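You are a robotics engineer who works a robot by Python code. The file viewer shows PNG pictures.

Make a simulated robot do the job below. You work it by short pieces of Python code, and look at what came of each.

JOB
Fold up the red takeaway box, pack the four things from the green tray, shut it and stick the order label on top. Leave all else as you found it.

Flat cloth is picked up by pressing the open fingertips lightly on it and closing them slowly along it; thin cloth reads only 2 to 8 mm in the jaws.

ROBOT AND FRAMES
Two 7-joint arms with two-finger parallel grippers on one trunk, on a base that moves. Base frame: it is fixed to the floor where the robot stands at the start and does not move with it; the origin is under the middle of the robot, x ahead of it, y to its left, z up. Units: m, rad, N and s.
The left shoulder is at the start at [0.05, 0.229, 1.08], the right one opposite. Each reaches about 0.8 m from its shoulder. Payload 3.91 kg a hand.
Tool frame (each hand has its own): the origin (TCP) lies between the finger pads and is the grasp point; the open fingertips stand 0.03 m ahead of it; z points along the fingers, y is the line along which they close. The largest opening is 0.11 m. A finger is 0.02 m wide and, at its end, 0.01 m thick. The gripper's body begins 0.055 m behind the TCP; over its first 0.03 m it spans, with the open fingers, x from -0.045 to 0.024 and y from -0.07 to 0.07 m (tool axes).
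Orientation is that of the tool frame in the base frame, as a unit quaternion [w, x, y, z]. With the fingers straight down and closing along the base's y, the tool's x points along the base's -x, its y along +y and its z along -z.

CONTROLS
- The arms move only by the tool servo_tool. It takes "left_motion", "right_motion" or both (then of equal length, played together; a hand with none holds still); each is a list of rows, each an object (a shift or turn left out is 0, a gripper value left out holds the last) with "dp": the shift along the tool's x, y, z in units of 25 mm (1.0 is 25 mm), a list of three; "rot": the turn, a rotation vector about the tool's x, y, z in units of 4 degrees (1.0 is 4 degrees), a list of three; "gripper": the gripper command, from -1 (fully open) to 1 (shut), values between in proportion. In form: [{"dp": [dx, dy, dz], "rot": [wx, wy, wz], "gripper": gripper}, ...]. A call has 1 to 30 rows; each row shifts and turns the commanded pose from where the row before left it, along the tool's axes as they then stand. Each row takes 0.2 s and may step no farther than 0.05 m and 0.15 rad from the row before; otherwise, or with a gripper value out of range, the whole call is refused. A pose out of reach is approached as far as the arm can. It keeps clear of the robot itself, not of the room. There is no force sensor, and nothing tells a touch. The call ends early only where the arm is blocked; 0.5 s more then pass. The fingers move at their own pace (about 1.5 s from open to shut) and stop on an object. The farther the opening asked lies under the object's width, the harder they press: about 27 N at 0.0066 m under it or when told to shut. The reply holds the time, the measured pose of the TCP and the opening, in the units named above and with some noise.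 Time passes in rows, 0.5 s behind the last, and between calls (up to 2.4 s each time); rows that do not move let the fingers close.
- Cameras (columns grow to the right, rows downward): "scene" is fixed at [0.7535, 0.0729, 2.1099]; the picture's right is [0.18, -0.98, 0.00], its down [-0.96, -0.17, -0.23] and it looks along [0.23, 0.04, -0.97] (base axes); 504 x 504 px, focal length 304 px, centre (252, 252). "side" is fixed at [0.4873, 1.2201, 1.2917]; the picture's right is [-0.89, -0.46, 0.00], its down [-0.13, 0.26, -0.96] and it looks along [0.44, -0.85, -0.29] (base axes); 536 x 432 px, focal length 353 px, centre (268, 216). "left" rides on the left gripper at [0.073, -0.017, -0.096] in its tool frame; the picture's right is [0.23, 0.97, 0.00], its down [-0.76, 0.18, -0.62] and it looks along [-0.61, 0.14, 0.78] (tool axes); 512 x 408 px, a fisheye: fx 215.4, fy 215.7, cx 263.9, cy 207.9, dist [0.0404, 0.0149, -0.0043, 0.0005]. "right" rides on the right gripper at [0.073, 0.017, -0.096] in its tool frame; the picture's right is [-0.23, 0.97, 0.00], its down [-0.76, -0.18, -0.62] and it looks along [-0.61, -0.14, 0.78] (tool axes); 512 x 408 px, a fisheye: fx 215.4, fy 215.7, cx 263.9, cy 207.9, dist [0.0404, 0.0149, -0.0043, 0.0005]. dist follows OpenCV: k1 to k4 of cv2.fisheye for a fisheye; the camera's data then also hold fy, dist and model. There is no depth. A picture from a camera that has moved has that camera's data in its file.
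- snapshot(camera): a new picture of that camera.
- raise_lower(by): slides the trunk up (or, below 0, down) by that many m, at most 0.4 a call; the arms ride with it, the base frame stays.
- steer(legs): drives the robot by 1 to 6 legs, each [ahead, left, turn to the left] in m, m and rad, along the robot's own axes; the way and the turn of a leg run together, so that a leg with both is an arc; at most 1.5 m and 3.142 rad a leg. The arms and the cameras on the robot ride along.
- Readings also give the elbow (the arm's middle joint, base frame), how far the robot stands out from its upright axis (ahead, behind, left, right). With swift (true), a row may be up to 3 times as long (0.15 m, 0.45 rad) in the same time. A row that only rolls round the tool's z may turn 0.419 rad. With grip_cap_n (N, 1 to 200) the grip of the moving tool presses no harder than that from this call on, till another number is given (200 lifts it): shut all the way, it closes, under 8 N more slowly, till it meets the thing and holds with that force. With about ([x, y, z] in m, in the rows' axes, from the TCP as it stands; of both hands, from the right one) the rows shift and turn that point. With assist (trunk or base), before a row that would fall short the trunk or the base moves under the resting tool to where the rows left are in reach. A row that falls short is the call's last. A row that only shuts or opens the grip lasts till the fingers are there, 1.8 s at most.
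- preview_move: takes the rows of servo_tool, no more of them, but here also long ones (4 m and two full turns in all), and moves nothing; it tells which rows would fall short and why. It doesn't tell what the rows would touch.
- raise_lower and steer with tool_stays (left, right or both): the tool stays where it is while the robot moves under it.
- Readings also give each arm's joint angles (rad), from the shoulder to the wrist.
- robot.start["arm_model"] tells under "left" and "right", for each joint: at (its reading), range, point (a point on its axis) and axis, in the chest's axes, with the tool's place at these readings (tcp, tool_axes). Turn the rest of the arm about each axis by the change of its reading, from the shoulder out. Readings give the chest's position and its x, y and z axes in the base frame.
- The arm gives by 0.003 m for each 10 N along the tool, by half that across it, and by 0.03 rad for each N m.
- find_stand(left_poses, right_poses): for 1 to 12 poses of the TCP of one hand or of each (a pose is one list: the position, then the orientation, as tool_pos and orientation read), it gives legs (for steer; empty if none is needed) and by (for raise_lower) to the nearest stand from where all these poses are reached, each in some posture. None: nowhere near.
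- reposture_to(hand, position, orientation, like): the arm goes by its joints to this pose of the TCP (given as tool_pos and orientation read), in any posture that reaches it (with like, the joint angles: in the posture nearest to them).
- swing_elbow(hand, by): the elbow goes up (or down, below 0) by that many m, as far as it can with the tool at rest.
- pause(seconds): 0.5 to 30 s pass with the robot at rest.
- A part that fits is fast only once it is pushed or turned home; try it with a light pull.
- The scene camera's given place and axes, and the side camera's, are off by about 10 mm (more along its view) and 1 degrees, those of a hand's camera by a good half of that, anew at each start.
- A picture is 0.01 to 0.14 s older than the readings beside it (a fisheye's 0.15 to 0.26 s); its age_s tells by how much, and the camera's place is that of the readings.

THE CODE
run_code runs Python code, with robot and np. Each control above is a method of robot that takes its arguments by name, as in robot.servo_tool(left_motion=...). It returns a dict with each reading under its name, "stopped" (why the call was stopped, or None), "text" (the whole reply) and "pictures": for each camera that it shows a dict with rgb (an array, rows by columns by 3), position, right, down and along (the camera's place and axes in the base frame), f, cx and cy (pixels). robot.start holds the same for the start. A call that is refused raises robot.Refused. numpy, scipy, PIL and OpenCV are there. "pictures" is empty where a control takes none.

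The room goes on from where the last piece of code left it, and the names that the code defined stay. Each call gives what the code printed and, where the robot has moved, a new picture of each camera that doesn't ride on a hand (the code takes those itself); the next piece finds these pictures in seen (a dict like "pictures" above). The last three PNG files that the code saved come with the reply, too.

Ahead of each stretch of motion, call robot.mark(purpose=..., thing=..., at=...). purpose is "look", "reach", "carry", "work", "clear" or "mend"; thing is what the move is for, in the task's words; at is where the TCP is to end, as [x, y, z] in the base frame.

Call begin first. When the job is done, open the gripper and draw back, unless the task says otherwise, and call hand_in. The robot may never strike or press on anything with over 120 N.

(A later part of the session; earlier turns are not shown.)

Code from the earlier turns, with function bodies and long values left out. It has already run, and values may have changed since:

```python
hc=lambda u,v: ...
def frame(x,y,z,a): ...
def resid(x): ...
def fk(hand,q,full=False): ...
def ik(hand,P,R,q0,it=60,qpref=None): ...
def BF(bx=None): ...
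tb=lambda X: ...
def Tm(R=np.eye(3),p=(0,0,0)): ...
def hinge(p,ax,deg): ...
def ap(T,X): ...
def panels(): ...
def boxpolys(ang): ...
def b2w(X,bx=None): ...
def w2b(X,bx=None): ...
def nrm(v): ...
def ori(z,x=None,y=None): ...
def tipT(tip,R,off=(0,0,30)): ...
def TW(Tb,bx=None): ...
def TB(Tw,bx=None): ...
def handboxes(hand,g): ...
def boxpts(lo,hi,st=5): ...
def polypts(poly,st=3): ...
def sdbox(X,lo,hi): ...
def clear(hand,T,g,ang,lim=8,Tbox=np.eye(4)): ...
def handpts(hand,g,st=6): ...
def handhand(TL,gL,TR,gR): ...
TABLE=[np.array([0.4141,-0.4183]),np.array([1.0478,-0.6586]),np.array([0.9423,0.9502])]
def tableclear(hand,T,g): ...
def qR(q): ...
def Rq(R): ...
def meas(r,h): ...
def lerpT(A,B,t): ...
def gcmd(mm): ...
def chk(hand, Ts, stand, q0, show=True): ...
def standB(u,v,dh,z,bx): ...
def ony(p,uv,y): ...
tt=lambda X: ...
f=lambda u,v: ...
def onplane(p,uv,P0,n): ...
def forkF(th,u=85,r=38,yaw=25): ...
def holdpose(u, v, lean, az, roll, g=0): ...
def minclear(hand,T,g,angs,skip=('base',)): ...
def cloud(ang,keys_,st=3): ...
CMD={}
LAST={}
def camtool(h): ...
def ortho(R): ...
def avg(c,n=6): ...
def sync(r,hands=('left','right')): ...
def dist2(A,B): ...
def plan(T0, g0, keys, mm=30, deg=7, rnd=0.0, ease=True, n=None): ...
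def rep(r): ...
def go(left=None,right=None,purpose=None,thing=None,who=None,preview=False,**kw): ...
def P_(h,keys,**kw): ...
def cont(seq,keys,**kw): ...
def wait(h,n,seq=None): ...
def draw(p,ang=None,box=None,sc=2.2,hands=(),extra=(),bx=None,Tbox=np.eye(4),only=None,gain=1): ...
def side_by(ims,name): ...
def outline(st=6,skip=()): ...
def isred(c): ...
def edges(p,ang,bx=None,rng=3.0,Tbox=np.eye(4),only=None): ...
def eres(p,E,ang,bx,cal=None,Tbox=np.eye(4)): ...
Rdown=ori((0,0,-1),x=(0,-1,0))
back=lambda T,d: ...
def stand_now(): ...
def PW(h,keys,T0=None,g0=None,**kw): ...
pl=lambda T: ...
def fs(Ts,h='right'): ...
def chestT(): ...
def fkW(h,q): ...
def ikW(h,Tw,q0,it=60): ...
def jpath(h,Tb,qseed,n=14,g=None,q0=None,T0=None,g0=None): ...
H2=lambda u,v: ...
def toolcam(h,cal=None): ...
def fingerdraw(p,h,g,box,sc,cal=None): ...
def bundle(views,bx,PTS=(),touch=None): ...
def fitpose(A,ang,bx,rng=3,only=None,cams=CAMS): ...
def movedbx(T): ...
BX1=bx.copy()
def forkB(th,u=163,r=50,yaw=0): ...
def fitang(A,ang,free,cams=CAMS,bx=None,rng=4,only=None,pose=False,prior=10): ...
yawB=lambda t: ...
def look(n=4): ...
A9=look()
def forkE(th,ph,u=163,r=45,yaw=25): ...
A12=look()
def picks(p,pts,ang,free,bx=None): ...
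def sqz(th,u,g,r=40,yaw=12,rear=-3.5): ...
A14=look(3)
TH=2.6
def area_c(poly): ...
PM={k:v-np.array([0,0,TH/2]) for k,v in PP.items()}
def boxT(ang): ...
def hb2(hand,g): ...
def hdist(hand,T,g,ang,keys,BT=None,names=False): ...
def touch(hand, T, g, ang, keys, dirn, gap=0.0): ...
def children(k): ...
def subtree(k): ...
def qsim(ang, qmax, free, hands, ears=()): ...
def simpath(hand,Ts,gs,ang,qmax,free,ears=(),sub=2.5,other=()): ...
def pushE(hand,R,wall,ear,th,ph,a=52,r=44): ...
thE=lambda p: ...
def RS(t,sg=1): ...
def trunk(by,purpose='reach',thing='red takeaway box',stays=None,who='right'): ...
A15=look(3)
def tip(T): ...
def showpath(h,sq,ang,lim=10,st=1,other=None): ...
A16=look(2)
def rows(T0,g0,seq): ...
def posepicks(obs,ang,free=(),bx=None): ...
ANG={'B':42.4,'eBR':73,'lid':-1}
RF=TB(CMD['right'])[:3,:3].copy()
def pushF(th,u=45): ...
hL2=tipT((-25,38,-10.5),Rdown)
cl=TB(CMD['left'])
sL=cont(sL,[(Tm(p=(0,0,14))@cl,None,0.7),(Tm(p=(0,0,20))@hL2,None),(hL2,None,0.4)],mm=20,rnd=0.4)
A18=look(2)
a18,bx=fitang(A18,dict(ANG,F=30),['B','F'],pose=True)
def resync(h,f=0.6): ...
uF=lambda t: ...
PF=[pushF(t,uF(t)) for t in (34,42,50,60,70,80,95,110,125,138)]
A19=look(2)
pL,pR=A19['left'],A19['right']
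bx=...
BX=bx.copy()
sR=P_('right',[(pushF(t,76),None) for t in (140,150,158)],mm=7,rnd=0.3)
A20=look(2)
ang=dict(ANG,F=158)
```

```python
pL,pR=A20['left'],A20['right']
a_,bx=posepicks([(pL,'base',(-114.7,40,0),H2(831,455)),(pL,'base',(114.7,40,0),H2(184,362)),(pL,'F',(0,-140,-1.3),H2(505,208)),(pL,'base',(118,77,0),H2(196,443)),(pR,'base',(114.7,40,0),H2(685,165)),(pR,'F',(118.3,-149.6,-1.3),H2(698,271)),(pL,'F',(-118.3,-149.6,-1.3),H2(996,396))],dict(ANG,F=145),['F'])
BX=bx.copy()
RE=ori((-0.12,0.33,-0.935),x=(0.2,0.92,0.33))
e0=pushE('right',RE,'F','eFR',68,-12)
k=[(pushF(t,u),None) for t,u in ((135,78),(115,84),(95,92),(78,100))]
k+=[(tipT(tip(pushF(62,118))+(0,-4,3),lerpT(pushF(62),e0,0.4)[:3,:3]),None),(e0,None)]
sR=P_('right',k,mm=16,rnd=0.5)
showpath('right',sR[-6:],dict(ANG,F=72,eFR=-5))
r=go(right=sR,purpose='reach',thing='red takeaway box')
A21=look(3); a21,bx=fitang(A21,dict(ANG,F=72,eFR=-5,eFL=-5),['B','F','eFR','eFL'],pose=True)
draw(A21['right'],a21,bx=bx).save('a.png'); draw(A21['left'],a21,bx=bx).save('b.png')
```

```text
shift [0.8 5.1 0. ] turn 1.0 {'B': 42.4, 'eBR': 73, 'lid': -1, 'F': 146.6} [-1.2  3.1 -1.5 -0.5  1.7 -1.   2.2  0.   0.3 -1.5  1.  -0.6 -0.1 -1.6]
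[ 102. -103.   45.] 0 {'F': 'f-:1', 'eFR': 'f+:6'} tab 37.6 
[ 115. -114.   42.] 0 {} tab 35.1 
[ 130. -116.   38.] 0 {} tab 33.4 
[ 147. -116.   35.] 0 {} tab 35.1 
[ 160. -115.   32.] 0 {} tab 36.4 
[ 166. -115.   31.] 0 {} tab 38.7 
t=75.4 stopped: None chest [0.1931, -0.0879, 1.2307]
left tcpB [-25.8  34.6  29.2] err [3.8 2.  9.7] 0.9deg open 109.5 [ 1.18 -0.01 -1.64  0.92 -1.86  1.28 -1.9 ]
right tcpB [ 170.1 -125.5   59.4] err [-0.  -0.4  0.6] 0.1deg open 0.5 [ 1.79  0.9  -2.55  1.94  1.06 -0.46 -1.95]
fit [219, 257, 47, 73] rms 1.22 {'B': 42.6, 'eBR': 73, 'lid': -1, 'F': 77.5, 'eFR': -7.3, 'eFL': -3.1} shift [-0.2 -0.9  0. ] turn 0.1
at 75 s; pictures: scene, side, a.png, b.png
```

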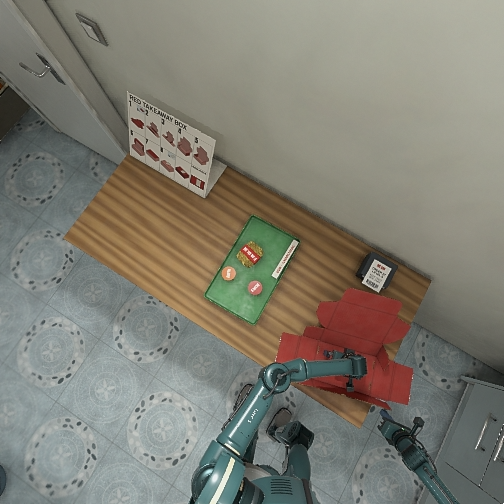

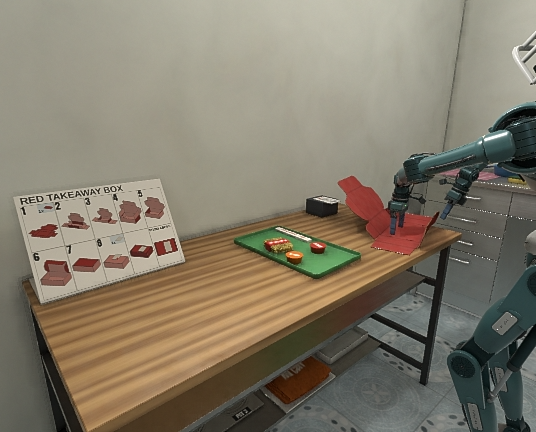

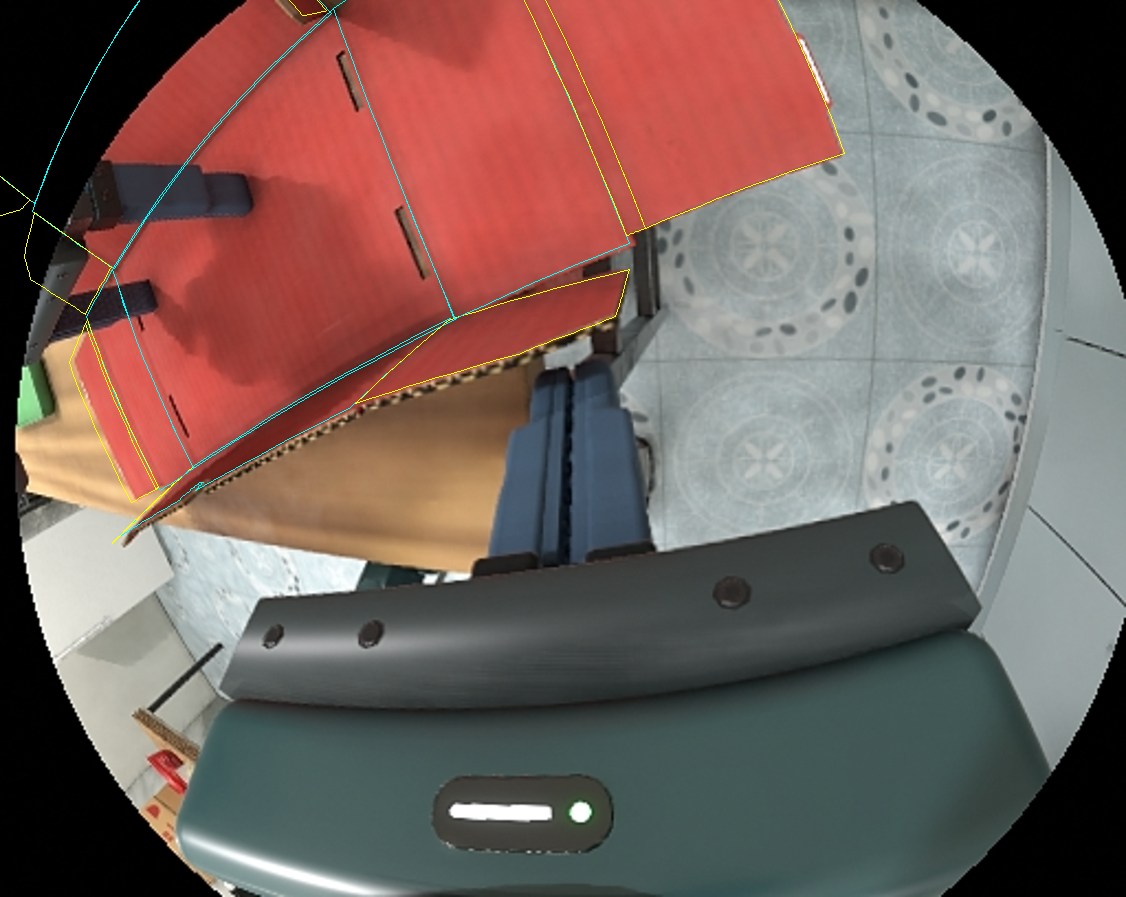

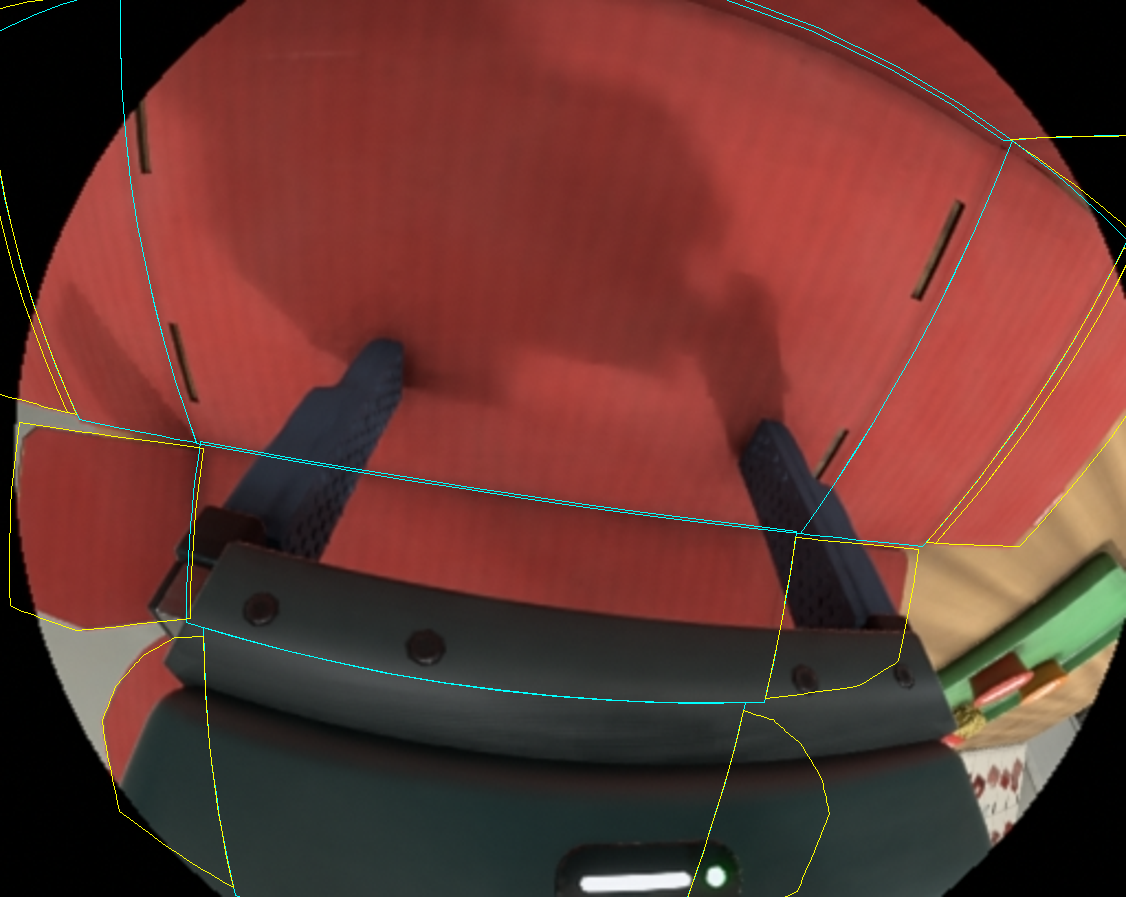

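```python
b1=BX1.copy()
for nme,A in (('A9',A9),('A12',A12),('A14',A14),('A15',A15),('A16',A16)):
    print(nme,end=' '); _=fitang(A,{'B':46},['B'],cams=['scene','side'],bx=b1,only=['lid','tuck','dL','dR'],rng=5)
print('A21',end=' ');_=fitang(A21,{'B':44},['B'],cams=['scene','side'],bx=bx,only=['lid','tuck','dL','dR'],rng=5)
BX=bx.copy(); ANG={'B':42.5,'eBR':73,'lid':-1,'F':77}
phs=[-5,15,30,45,60,75,90,105,120,132,141]
thE=lambda p:np.interp(p,[0,60,90,120,142],[77,81,76,72,66])
PEr=[pushE('right',RE,'F','eFR',thE(p),p) for p in phs]
TLn=Tm(p=(0,0,10))@TB(CMD['left'])
for p,T in zip(phs,PEr): print(p,np.round(tip(T)),clear('right',T,0,dict(ANG,F=thE(p),eFR=p),lim=15),handhand(TLn,110,T,0))
r=go(right=P_('right',[(T,None) for T in PEr],mm=12),preview=True)
```

```text
A9 fit [99, 79] rms 0.59 {'B': 48.6} 
A12 fit [105, 79] rms 0.59 {'B': 48.4} 
A14 fit [104, 80] rms 0.62 {'B': 47.3} 
A15 fit [106, 113] rms 0.70 {'B': 47.3} 
A16 fit [106, 91] rms 0.70 {'B': 47.2} 
A21 fit [96, 122] rms 0.82 {'B': 42.0} 
-5 [ 169. -103.   38.] {'eFR': 'f-:3'} 125
15 [172. -87.  42.] {'eFR': 'f-:3'} 122
30 [171. -73.  44.] {'eFR': 'f-:3'} 111
45 [165. -59.  47.] {'eFR': 'f-:3'} 98
60 [156. -46.  48.] {'eFR': 'f-:3'} 83
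75 [143. -40.  51.] {'eFR': 'f-:3'} 70
90 [131. -37.  54.] {'eFR': 'f-:3'} 60
105 [119. -37.  56.] {'eFR': 'f-:3'} 53
120 [106. -41.  57.] {'eFR': 'f-:3'} 50
132 [ 95. -48.  57.] {'eFR': 'f-:3'} 41
141 [ 87. -55.  57.] {'eFR': 'f-:3'} 34
15 rows; every row is in reach
at 75 s; pictures: scene, side
```

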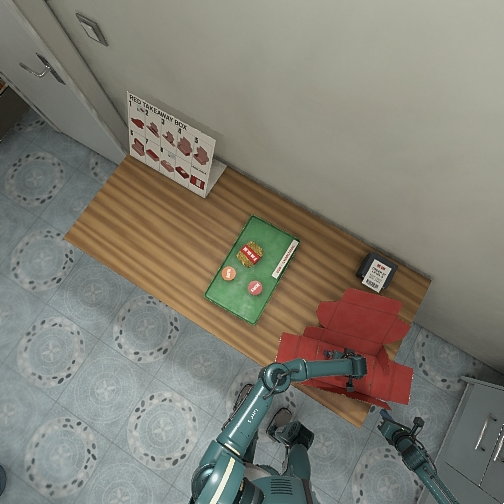

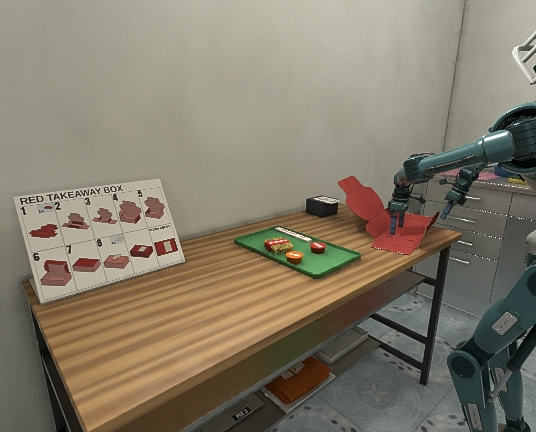

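```python
def earsq(hand,wall,ear,th,ph,R,g,a=52,r=43):
    # R: y axis is the wall's normal (either sign); the finger on the inner side pushes
    sg=1 if ear[-1]=='R' else -1; sv=1 if wall=='B' else -1
    ang={wall:th,ear:ph}; BT=boxT(ang); H=BT[ear]; n=BT[wall][:3,2]; sy=np.sign(R[:,1]@n)
    e=ap(H,[sg*(118.3+a),sv*(77.1+r),-11])[0]
    T=Tm(R,e-R@np.array([0,sy*(g/2+5),30.]))
    Tf=T@Tm(p=(0,sy*(g/2+5),0))
    lo,hi=(-10,-5,3),(10,5,30); X=ap(H,PM[ear]); Tf[:3,3]-=H[:3,2]*20
    for i in range(30):
        d=sdbox(ap(np.linalg.inv(Tf),X),lo,hi).min()-TH/2
        if d<0.1: break
        Tf[:3,3]+=H[:3,2]*d
    return Tf@Tm(p=(0,-sy*(g/2+5),0))
def backed(hand,wall,ear,th,ph,R,gap=1.,**kw):
    # opening such that the outer finger lies 'gap' off the wall's outer face
    BT=boxT({wall:th}); sy=np.sign(R[:,1]@BT[wall][:3,2]); T=earsq(hand,wall,ear,th,ph,R,40,**kw)
    npad=ap(np.linalg.inv(BT[wall])@T,[0,sy*20,20.])[0][2]; g=npad+TH+gap
    return earsq(hand,wall,ear,th,ph,R,g,**kw),g
nF=boxT({'F':77})['F'][:3,2]; rF=np.array([0,-np.cos(np.radians(77)),np.sin(np.radians(77))])
RQ=ori(-rF+np.array([-0.15,0,0]),y=-nF)
c0=TB(CMD['right']); K=[]
for ph,f,g in ((8,.15,0),(22,.4,6),(38,.7,22),(55,.92,40)):
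    R=lerpT(c0,Tm(RQ),f)[:3,:3]; 
    K.append((pushE('right',R,'F','eFR',79,ph) if g<1 else earsq('right','F','eFR',80,ph,R,g),g,ph))
for ph,gap in ((72,6),(88,4),(104,2),(118,1),(130,1),(141,1)):
    T,g=backed('right','F','eFR',77,ph,RQ,gap=gap); K.append((T,g,ph))
for T,g,ph in K: print(ph,np.round(tip(T)),round(g),clear('right',T,g,dict(ANG,F=78,eFR=ph),lim=15),handhand(TLn,110,T,g))
out,a_,q_=simpath('right',[c0]+[k[0] for k in K],[0]+[k[1] for k in K],dict(ANG,eFR=0),{'F':154,'eBR':145},['F','eFR']); print(out)
sR=P_('right',[(T,g) for T,g,ph in K],mm=10,deg=8); r=go(right=sR,preview=True)
```

```text
8 [172. -93.  40.] 0 {'eFR': 'f-:2'} 122
22 [176. -79.  41.] 6 {'eFR': 'f-:1'} 117
38 [171. -73.  41.] 22 {'eFR': 'f-:1'} 108
55 [160. -73.  41.] 40 {'eFR': 'f-:1'} 110
72 [146. -70.  44.] 48 {'eFR': 'f-:3'} 102
88 [131. -67.  45.] 52 {'F': 'f+:8', 'eFR': 'f-:3'} 87
104 [117. -65.  46.] 52 {'F': 'f+:5', 'eFR': 'f-:2'} 74
118 [104. -65.  46.] 49 {'F': 'f+:4', 'eFR': 'f-:2'} 62
130 [ 94. -67.  45.] 45 {'F': 'f+:4', 'eFR': 'f-:2'} 54
141 [ 85. -70.  44.] 39 {'F': 'f+:4', 'eFR': 'f-:2'} 48
[{'F': 77, 'eFR': 0}, {'F': 78, 'eFR': 9}, {'F': 80, 'eFR': 21}, {'F': 83, 'eFR': 36}, {'F': 84, 'eFR': 52}, {'F': 82, 'eFR': 70}, {'F': 75, 'eFR': 88}, {'F': 77, 'eFR': 104}, {'F': 77, 'eFR': 117}, {'F': 76, 'eFR': 129}, {'F': 76, 'eFR': 140}]
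20 rows; every row is in reach
at 75 s; pictures: scene, side
```

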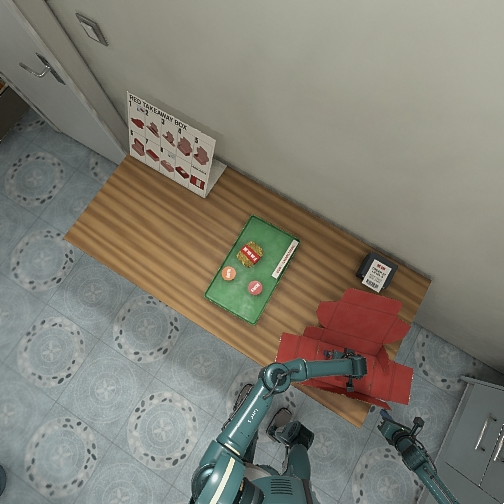

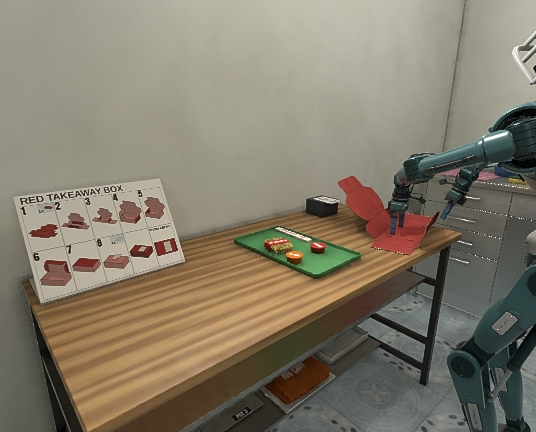

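```python
K=K[:4]
for ph,gap in ((72,11),(88,8),(104,3),(118,1),(130,1),(141,1)):
    T,g=backed('right','F','eFR',77,ph,RQ,gap=gap); K.append((T,g,ph))
K[-1]=(K[-1][0],K[-1][1]-5,141)
sR=P_('right',[(T,g) for T,g,ph in K],mm=9,deg=7.5)
r=go(right=wait('right',2,sR),purpose='work',thing='red takeaway box',grip_cap_n=10)
A22=look(2); ang=dict(ANG,eFR=141); draw(A22['right'],ang).save('a.png')
```

```text
t=81.1 stopped: None chest [0.193, -0.0877, 1.2318]
left tcpB [-25.5  35.4  29.2] err [3.8 1.9 9.7] 0.9deg open 109.5 [ 1.18 -0.01 -1.64  0.91 -1.86  1.28 -1.9 ]
right tcpB [ 88.9 -76.1  72.6] err [-0.4  0.8 -0.7] 0.2deg open 34.1 [ 1.45  0.78 -2.    1.84  1.25 -0.84 -0.72]
at 81 s; pictures: scene, side, a.png
```

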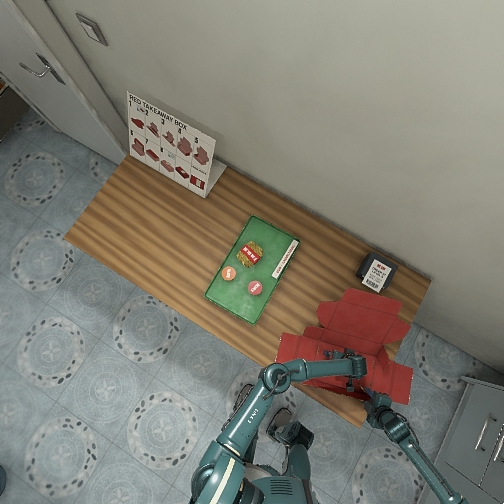

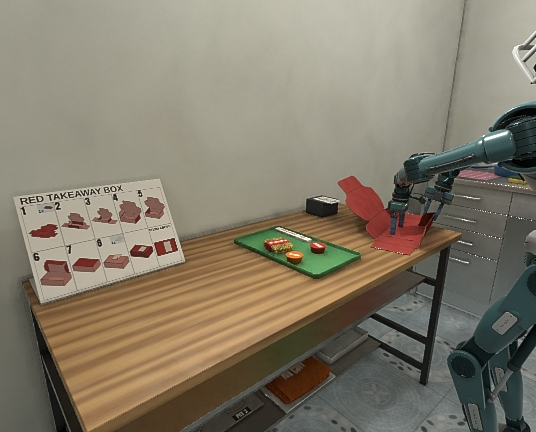

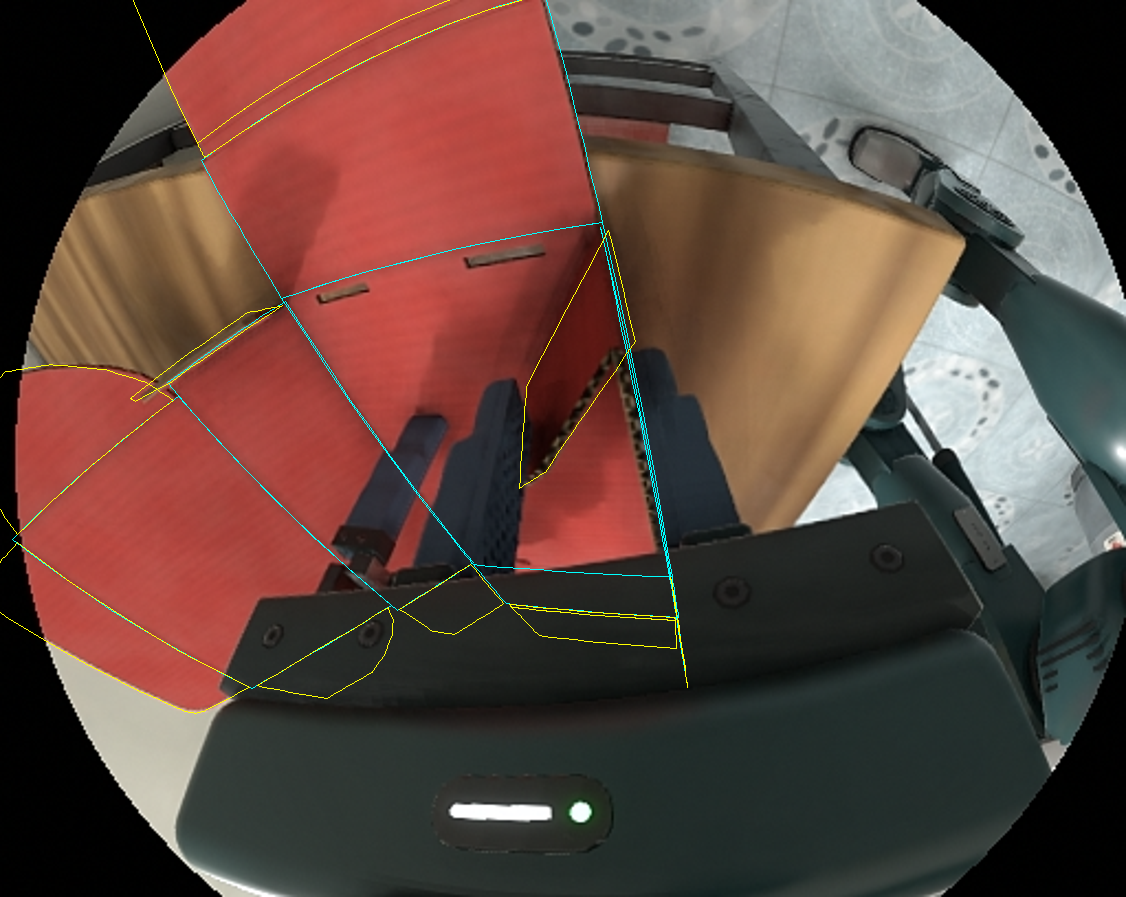

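```python
c0=TB(CMD['right'])
T=Tm(p=-2*nF)@c0
r=go(right=wait('right',2,P_('right',[(T,14)],n=2,ease=False)),grip_cap_n=10)
A22=look(2); ang=dict(ANG,eFR=150); draw(A22['right'],ang,(180,80,360,280),5,gain=1.4).save('a.png')
```

```text
t=82.4 stopped: None chest [0.193, -0.0877, 1.2318]
left tcpB [-25.5  35.4  29.2] err [3.8 1.9 9.7] 0.9deg open 109.5 [ 1.18 -0.01 -1.64  0.91 -1.86  1.28 -1.9 ]
right tcpB [ 90.1 -78.   71.1] err [ 0.7  0.9 -1.8] 0.2deg open 20.4 [ 1.45  0.79 -2.    1.85  1.24 -0.85 -0.7 ]
at 82 s; pictures: scene, side, a.png
```

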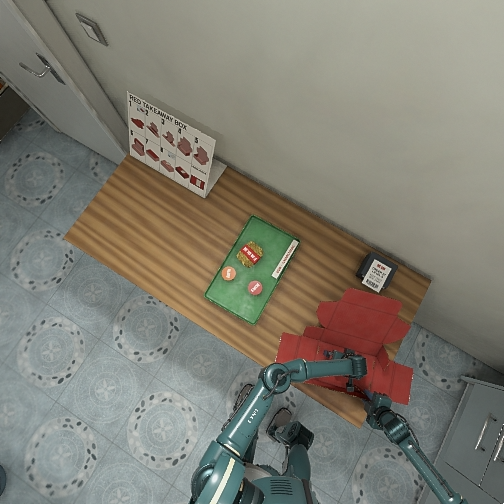

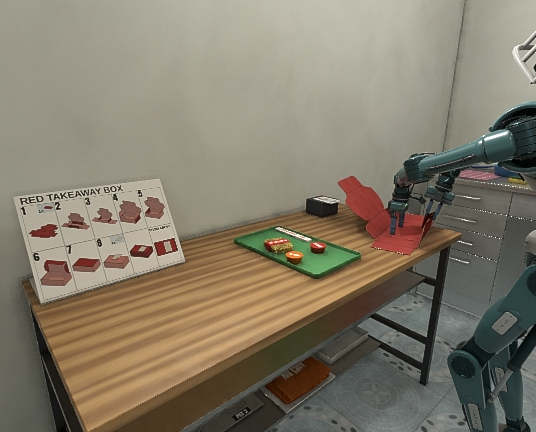

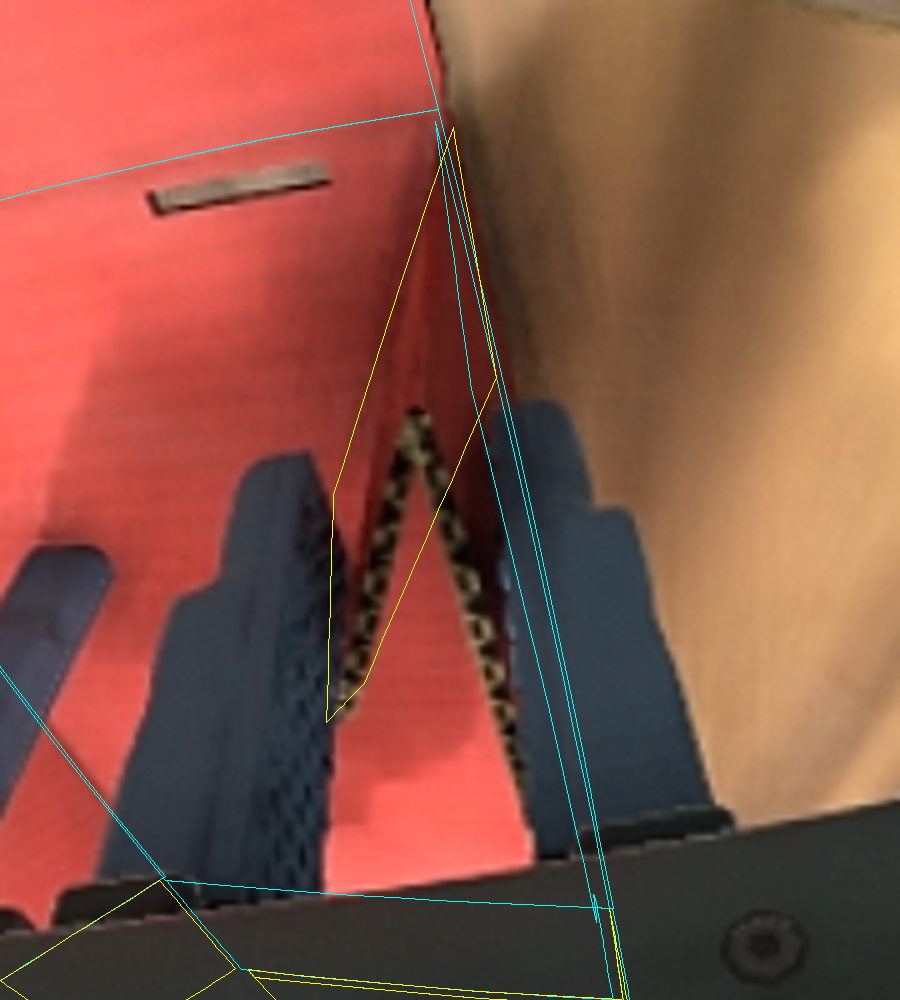

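```python
Z5=lambda u,v,x0=180,y0=80,s_=5:np.array([x0+u/s_-.5,y0+v/s_-.5])
picks(A22['right'],[('F',(118.3,-147.5,-1.3),Z5(416,412)),('eFR',(168,-144,-1.3),Z5(356,662))],{'F':83,'eFR':158},['F','eFR'])
r=go(right=wait('right',2,P_('right',[(TB(CMD['right']),10)],n=2,ease=False)),grip_cap_n=20)
A23=look(2); ang=dict(ANG,F=85,eFR=168); draw(A23['right'],ang,(180,80,360,280),5,gain=1.4).save('a.png')
```

```text
{'F': np.float64(82.6), 'eFR': np.float64(157.0)} [-0.7 -4.8 -0.6  4.2]
t=83.5 stopped: None chest [0.1929, -0.0878, 1.2318]
left tcpB [-25.5  35.4  29.2] err [3.8 1.9 9.7] 0.9deg open 109.5 [ 1.18 -0.01 -1.64  0.91 -1.86  1.28 -1.9 ]
right tcpB [ 89.3 -78.5  71.5] err [-0.   0.3 -1.4] 0.5deg open 11.7 [ 1.45  0.79 -2.    1.85  1.25 -0.85 -0.71]
at 84 s; pictures: scene, side, a.png
```

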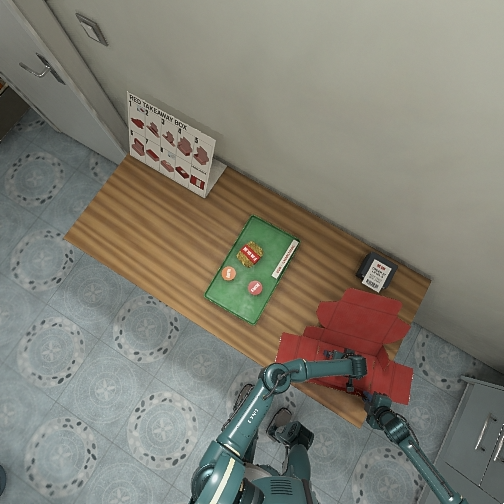

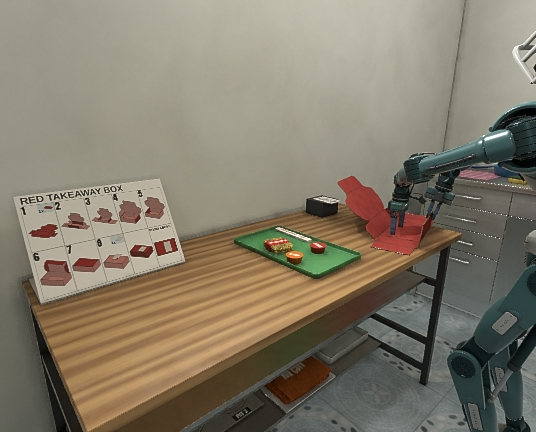

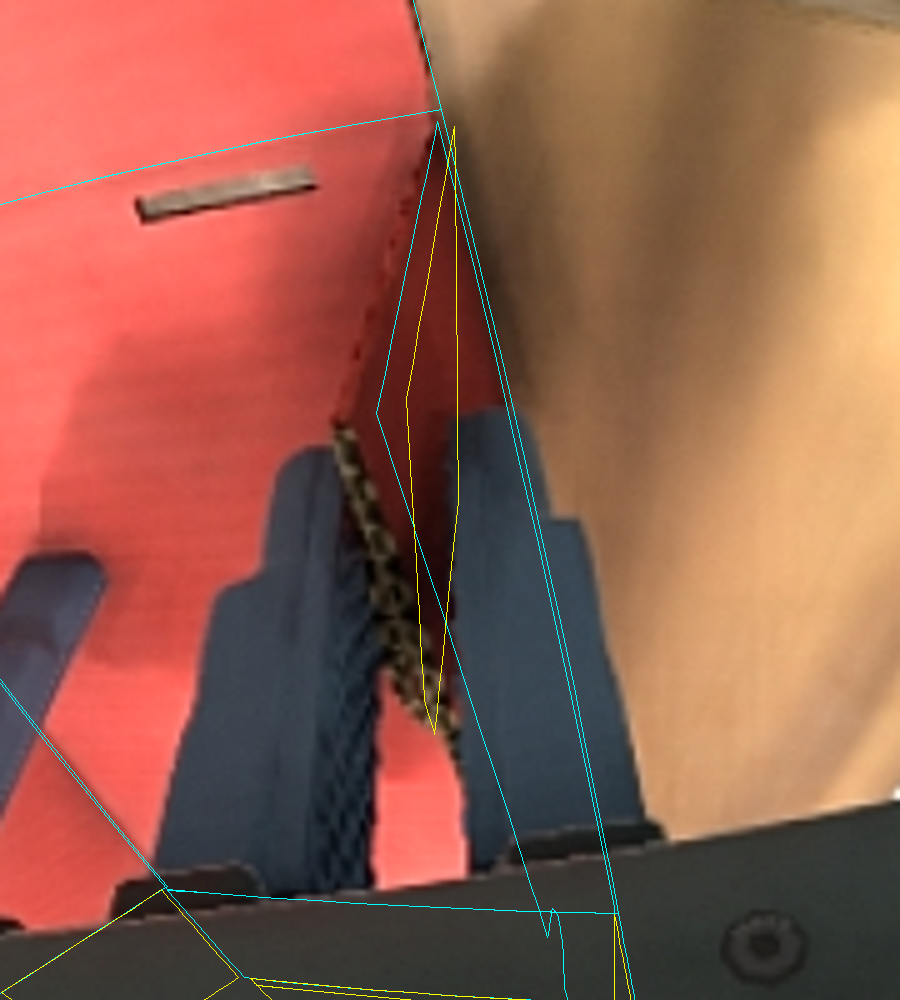

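```python
Kb=[]
for ph,gap in ((150,2),(128,3),(105,5),(88,8),(72,11)):
    T,g=backed('right','F','eFR',77,ph,RQ,gap=gap); Kb.append((T,g))
sR=P_('right',Kb,mm=12,deg=7.5)
r=go(right=sR,purpose='clear',thing='red takeaway box')
A24=look(3); ang=dict(ANG,eFR=92); draw(A24['right'],ang).save('a.png'); draw(A24['left'],ang).save('b.png')
```

```text
t=85.9 stopped: None chest [0.1937, -0.088, 1.2316]
left tcpB [-25.5  35.4  29.2] err [3.8 1.9 9.7] 0.9deg open 109.5 [ 1.18 -0.01 -1.64  0.91 -1.86  1.28 -1.9 ]
right tcpB [150.1 -78.8  71.3] err [-0.1  0.8 -1.4] 0.5deg open 52.9 [ 1.47  0.91 -2.01  1.78  1.37 -0.8  -0.95]
at 86 s; pictures: scene, side, a.png, b.png
```

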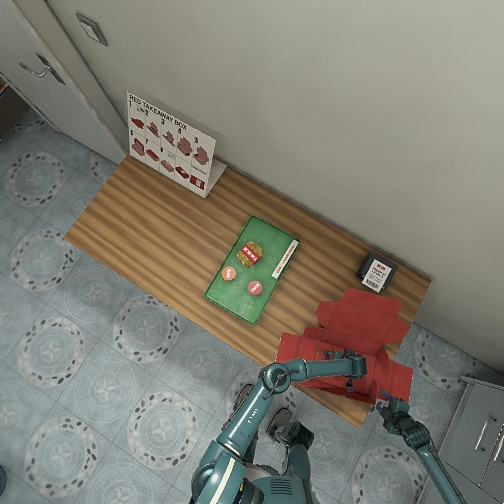

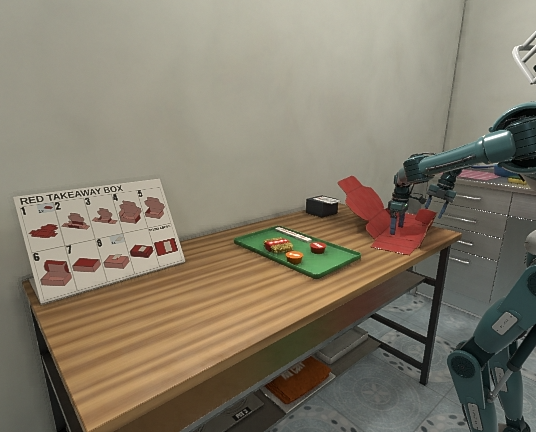

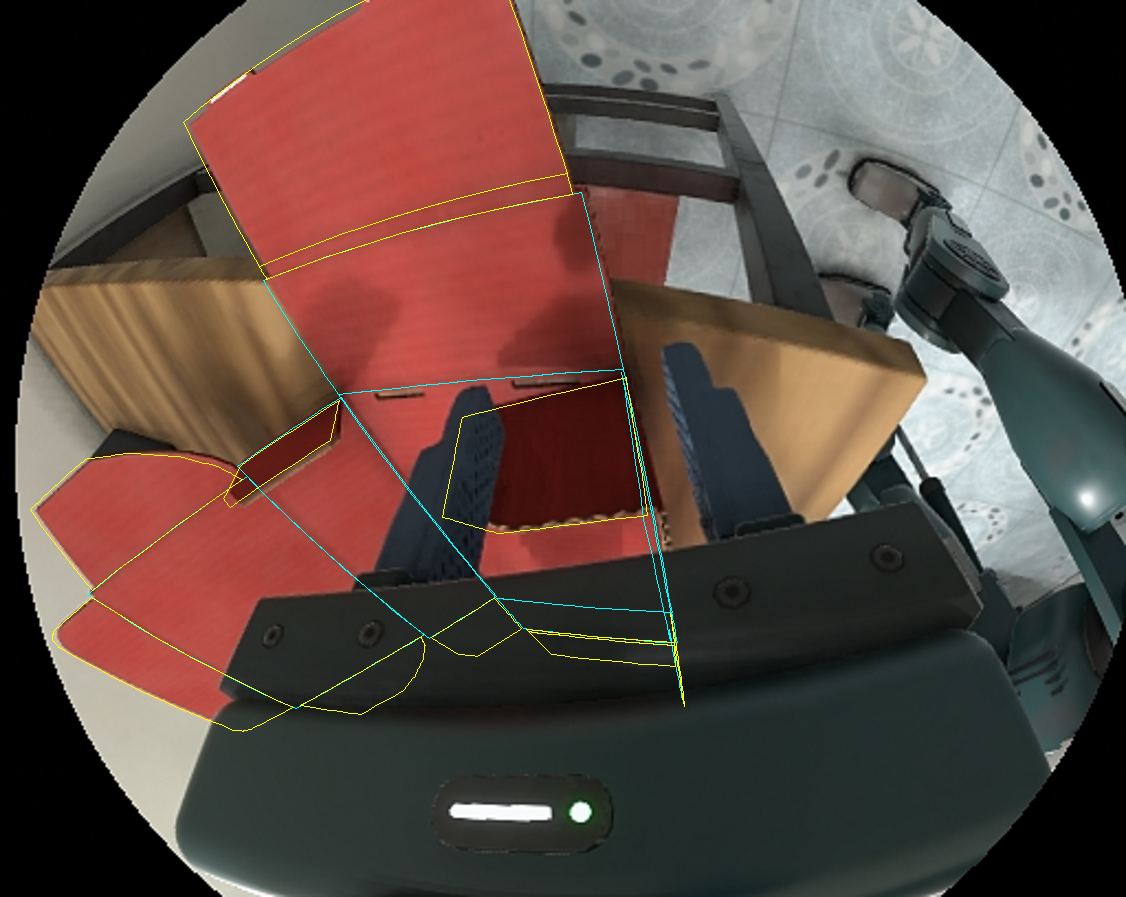

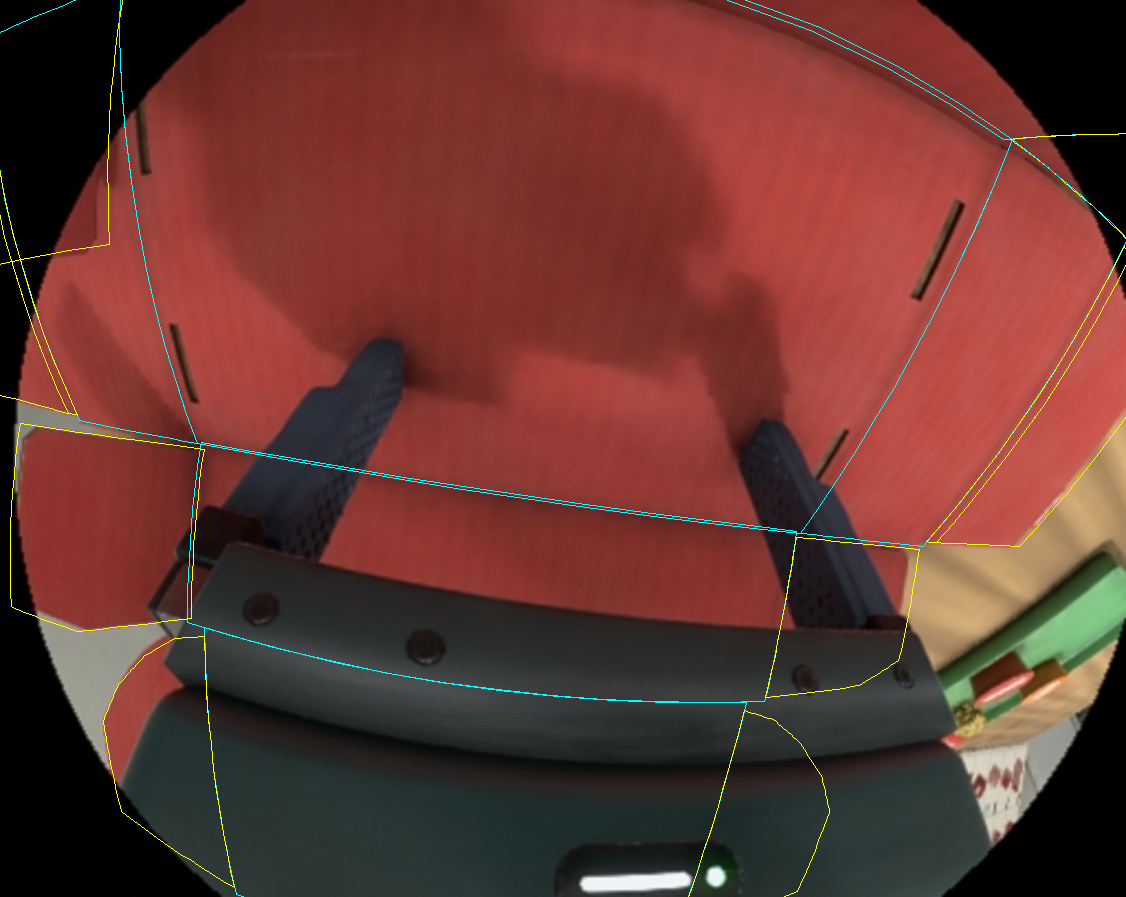

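```python
picks(A24['right'],[('F',(119,-147.5,-1.3),H2(664,515)),('eFR',(168,-144,-1.3),H2(497,527))],{'F':75,'eFR':90},['F','eFR'])
picks(A21['right'],[('F',(118.3,-149,-1.3),H2(358,408)),('eFR',(190.7,-132.8,-1.3),H2(614,324))],{'F':75,'eFR':0},['F','eFR'])
picks(A24['left'],[('eFR',(190.7,-79.5,0),H2(103,180))],{'F':75,'eFR':90},['F','eFR'])
for A in (A21,A24):
    _=fitang(A,dict(ANG,F=75,eFL=-3),['F','eFL'],cams=['side','scene'],only=['F','eFL'],rng=3)
ang=dict(ANG,F=73,eFR=89)
side_by([draw(A24['scene'],ang,(290,330,420,440),6),draw(A24['side'],ang,(360,190,460,270),7)],'a.png')
draw(A24['right'],ang,(190,150,340,270),7,gain=1.5).save('b.png')
```

```text
{'F': np.float64(73.7), 'eFR': np.float64(84.5)} [-1.7 -2.8  1.5 -0.7]
{'F': np.float64(77.6), 'eFR': np.float64(-7.7)} [-1.7  0.9  1.6 -0.4]
{'F': np.float64(51.8), 'eFR': np.float64(116.6)} [0. 0.]
fit [32, 22] rms 1.35 {'B': 42.5, 'eBR': 73, 'lid': -1, 'F': 78.3, 'eFL': -0.6} 
fit [39, 21] rms 1.28 {'B': 42.5, 'eBR': 73, 'lid': -1, 'F': 75.5, 'eFL': -2.9}
at 86 s; pictures: a.png, b.png
```

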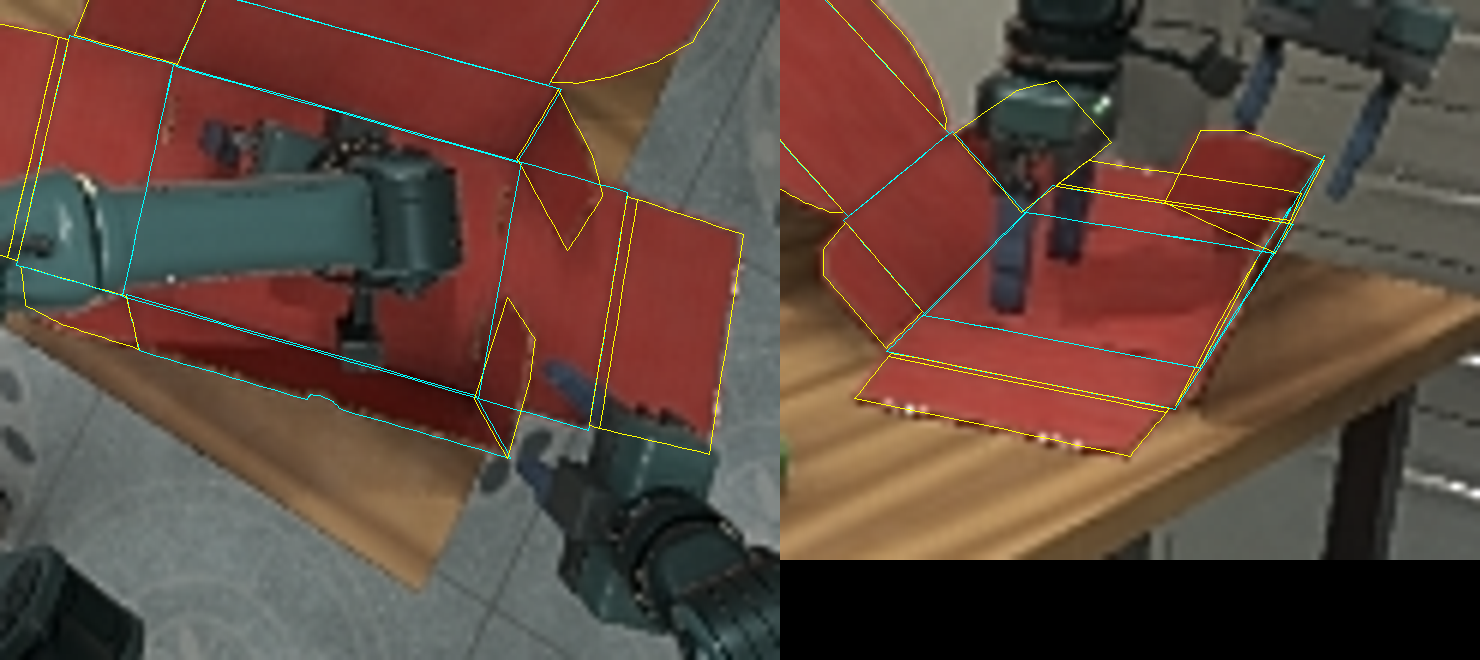

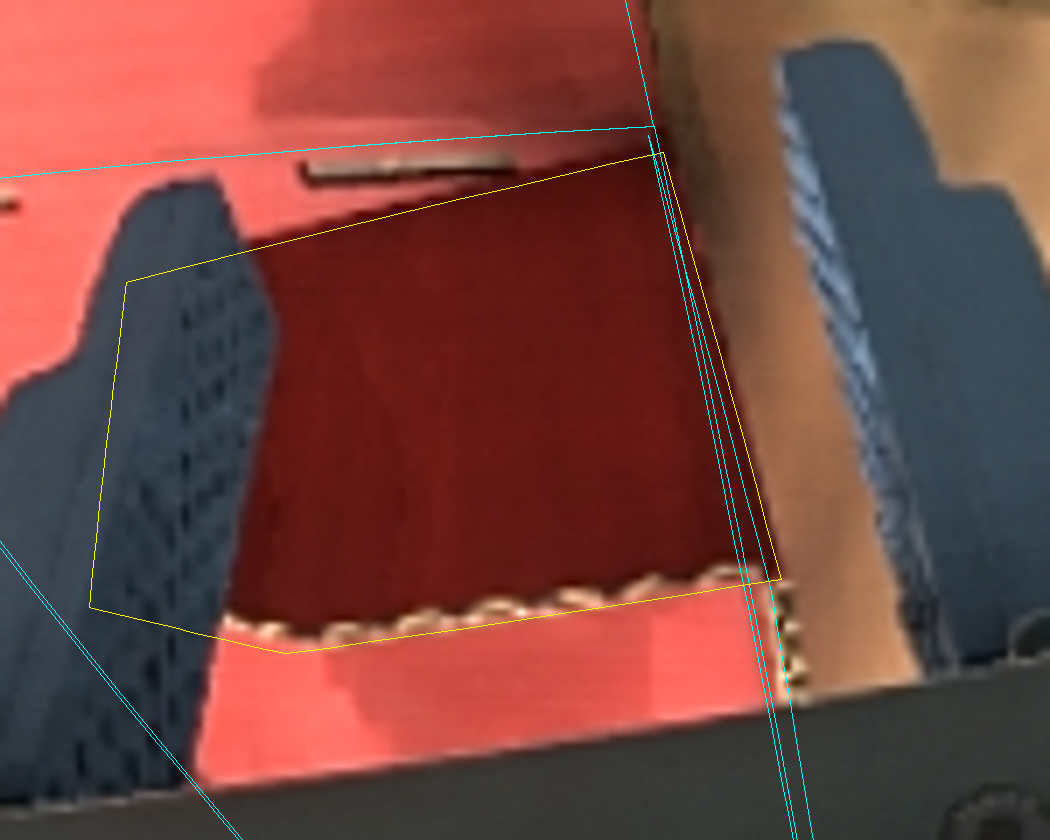

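```python
ANG={'B':42.5,'eBR':72,'lid':-1,'F':74,'eFR':87}
e1=nrm(TABLE[2]-TABLE[0]); e2=np.array([e1[1],-e1[0]])
print('box in table',tt(BX[:3]),np.degrees(BX[3]),'robot',tt(np.array(LAST['r']['chest position'])),np.degrees(stand_now()[2]))
ctr=TABLE[0]+e1*0.170+e2*0.097
BXT=np.array([ctr[0],ctr[1],BX[2],np.radians(-22.0)])
print(w2b(LAST['r']['chest position'],BXT))
BTF=boxT({'F':76})['F']; nF=BTF[:3,2]; rF=-BTF[:3,1]
RQ=ori(-rF+np.array([-0.15,0,0]),y=-nF)
gFp=tipT(ap(BTF,[66,-77.1-30,-1.3])[0],RQ)
c0=TB(CMD['right'])
k=[(Tm(p=rF*42+(-4,0,0))@c0,40),(Tm(p=rF*56+(22,0,0))@gFp,30),(Tm(p=rF*30)@gFp,24),(gFp,18)]
sR=P_('right',k,mm=18,rnd=0.7)
showpath('right',sR,ANG,other=(Tm(p=(0,0,10))@TB(CMD['left']),110))
full=sR+plan(sR[-1][0],0,[(TW(gFp,BXT),0)],mm=15,deg=4)
r=go(right=full,preview=True)
```

```text
box in table [0.159 0.162 0.803] -5.220765498881123 robot [ 0.229 -0.325  1.232] -22.78029271142671
[ -52.1913 -422.4169  428.9   ]
[145. -75.  51.] 51 {} tab 45.8 104
[144. -78.  65.] 46 {} tab 60.1 107
[140. -82.  79.] 41 {} tab 74.1 110
[128. -87.  84.] 37 {} tab 77.6 104
[112. -91.  83.] 34 {} tab 76.9 96
[ 96. -96.  82.] 31 {} tab 75.8 85
[ 82. -96.  75.] 28 {} tab 69.1 73
[ 71. -93.  62.] 25 {} tab 56.9 59
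[ 66. -89.  48.] 22 {'F': 'f+:10'} tab 42.6 52
[ 66. -86.  34.] 19 {'F': 'F+:8'} tab 29.7 49
[ 66. -84.  28.] 18 {'F': 'F+:8'} tab 23.3 48
19 rows; every row is in reach
at 86 s; pictures: scene, side
```

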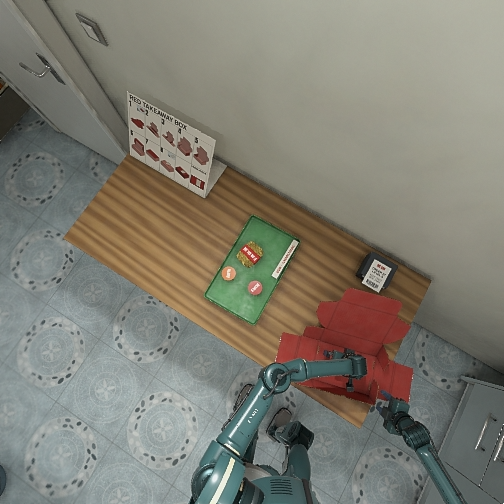

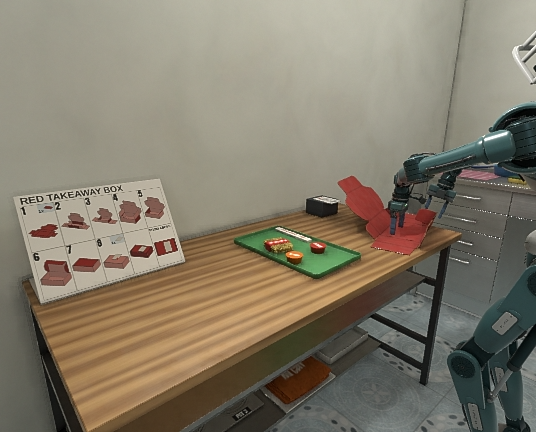

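```python
sR=cont(sR,[(gFp,0)],n=3,ease=False); sR=wait('right',1,sR)
r=go(right=sR,purpose='mend',thing='red takeaway box',grip_cap_n=200)
cl=TB(CMD['left'])
REL=ori((0.12,0.27,-0.955),x=(0.75,-0.62,-0.08))
hovL=TW(tipT((-165,-118,100),REL),BXT)
up1=tipT((-35,25,100),lerpT(cl,TB(hovL),0.2)[:3,:3])
sL=plan(CMD['left'],110,[(TW(Tm(p=(0,0,30))@cl),100),(TW(up1),70),(hovL,0)],mm=28,deg=8,rnd=0.8)
sR=wait('right',4)+plan(CMD['right'],0,[(TW(gFp,BXT),0)],mm=9,deg=2)
print(len(sL),len(sR))
for (TL,gl),(TR,gr) in zip(sL,sR+[sR[-1]]*20): print(np.round(tip(TB(TL))),handhand(TB(TL),gl,TB(TR),0),clear('left',TB(TL),gl,ANG,lim=12,Tbox=TB(TR)@np.linalg.inv(gFp)))
r=go(left=sL,right=sR,preview=True)
```

```text
t=90.0 stopped: None chest [0.1938, -0.0879, 1.2318]
left tcpB [-25.5  35.3  29.2] err [3.8 1.8 9.7] 0.9deg open 109.5 [ 1.18 -0.01 -1.64  0.91 -1.86  1.28 -1.9 ]
right tcpB [ 71.8 -90.1  56.2] err [ 1.3  1.5 -0.4] 0.3deg open 2.6 [ 1.42  0.76 -2.03  1.89  1.12 -0.82 -0.58]
15 17
[-29.  33.   1.] 48 {'base': 'f+:1'}
[-30.  33.  24.] 49 {}
[-31.  30.  50.] 49 {}
[-33.  28.  76.] 56 {}
[-40.  21.  95.] 61 {}
[-56.   7. 100.] 68 {}
[-76.  -9. 100.] 78 {}
[-96. -25. 100.] 90 {}
[-116.  -41.  100.] 102 {}
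[-136.  -57.  100.] 113 {}
[-156.  -73.  100.] 123 {}
[-176.  -89.  100.] 133 {}
[-196. -105.  100.] 143 {}
[-212. -118.  100.] 150 {}
[-220. -125.  100.] 150 {}
17 rows; every row is in reach
at 90 s; pictures: scene, side
```

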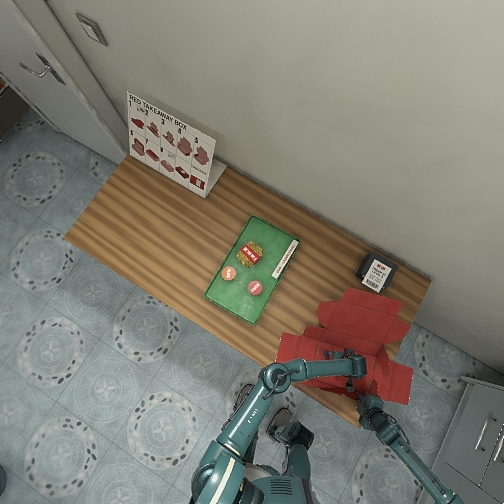

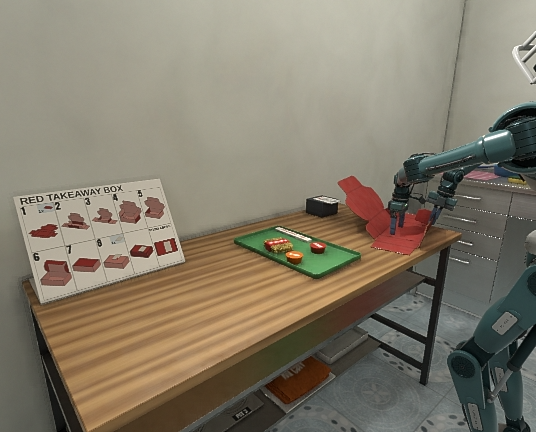

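```python
r=go(left=sL,right=sR,purpose='mend',thing='red takeaway box')
BX=BXT.copy()
A25=look(3); a25,bx=fitang(A25,dict(ANG,F=76),['B','F','eFL'],pose=True)
draw(A25['left'],a25,bx=bx).save('a.png'); draw(A25['scene'],a25,(250,280,430,450),6,bx=bx).save('b.png')
```

```text
t=94.0 stopped: None chest [0.1955, -0.0888, 1.2324]
left tcpB [-223.4 -133.2  131.4] err [ 2.4 -1.7  2.7] 0.3deg open 0.2 [ 1.13  0.81 -1.67  2.47 -2.38  1.46 -0.57]
right tcpB [  14.  -164.4   56.4] err [ 1.   3.  -0.2] 0.5deg open 2.6 [ 1.28  0.74 -1.99  2.19  0.72 -1.09  0.1 ]
fit [243, 190, 112, 47] rms 0.89 {'B': 41.6, 'eBR': 72, 'lid': -1, 'F': 75.7, 'eFR': 87, 'eFL': -5.6} shift [-1.6  0.5  0. ] turn 0.1
at 94 s; pictures: scene, side, a.png, b.png
```

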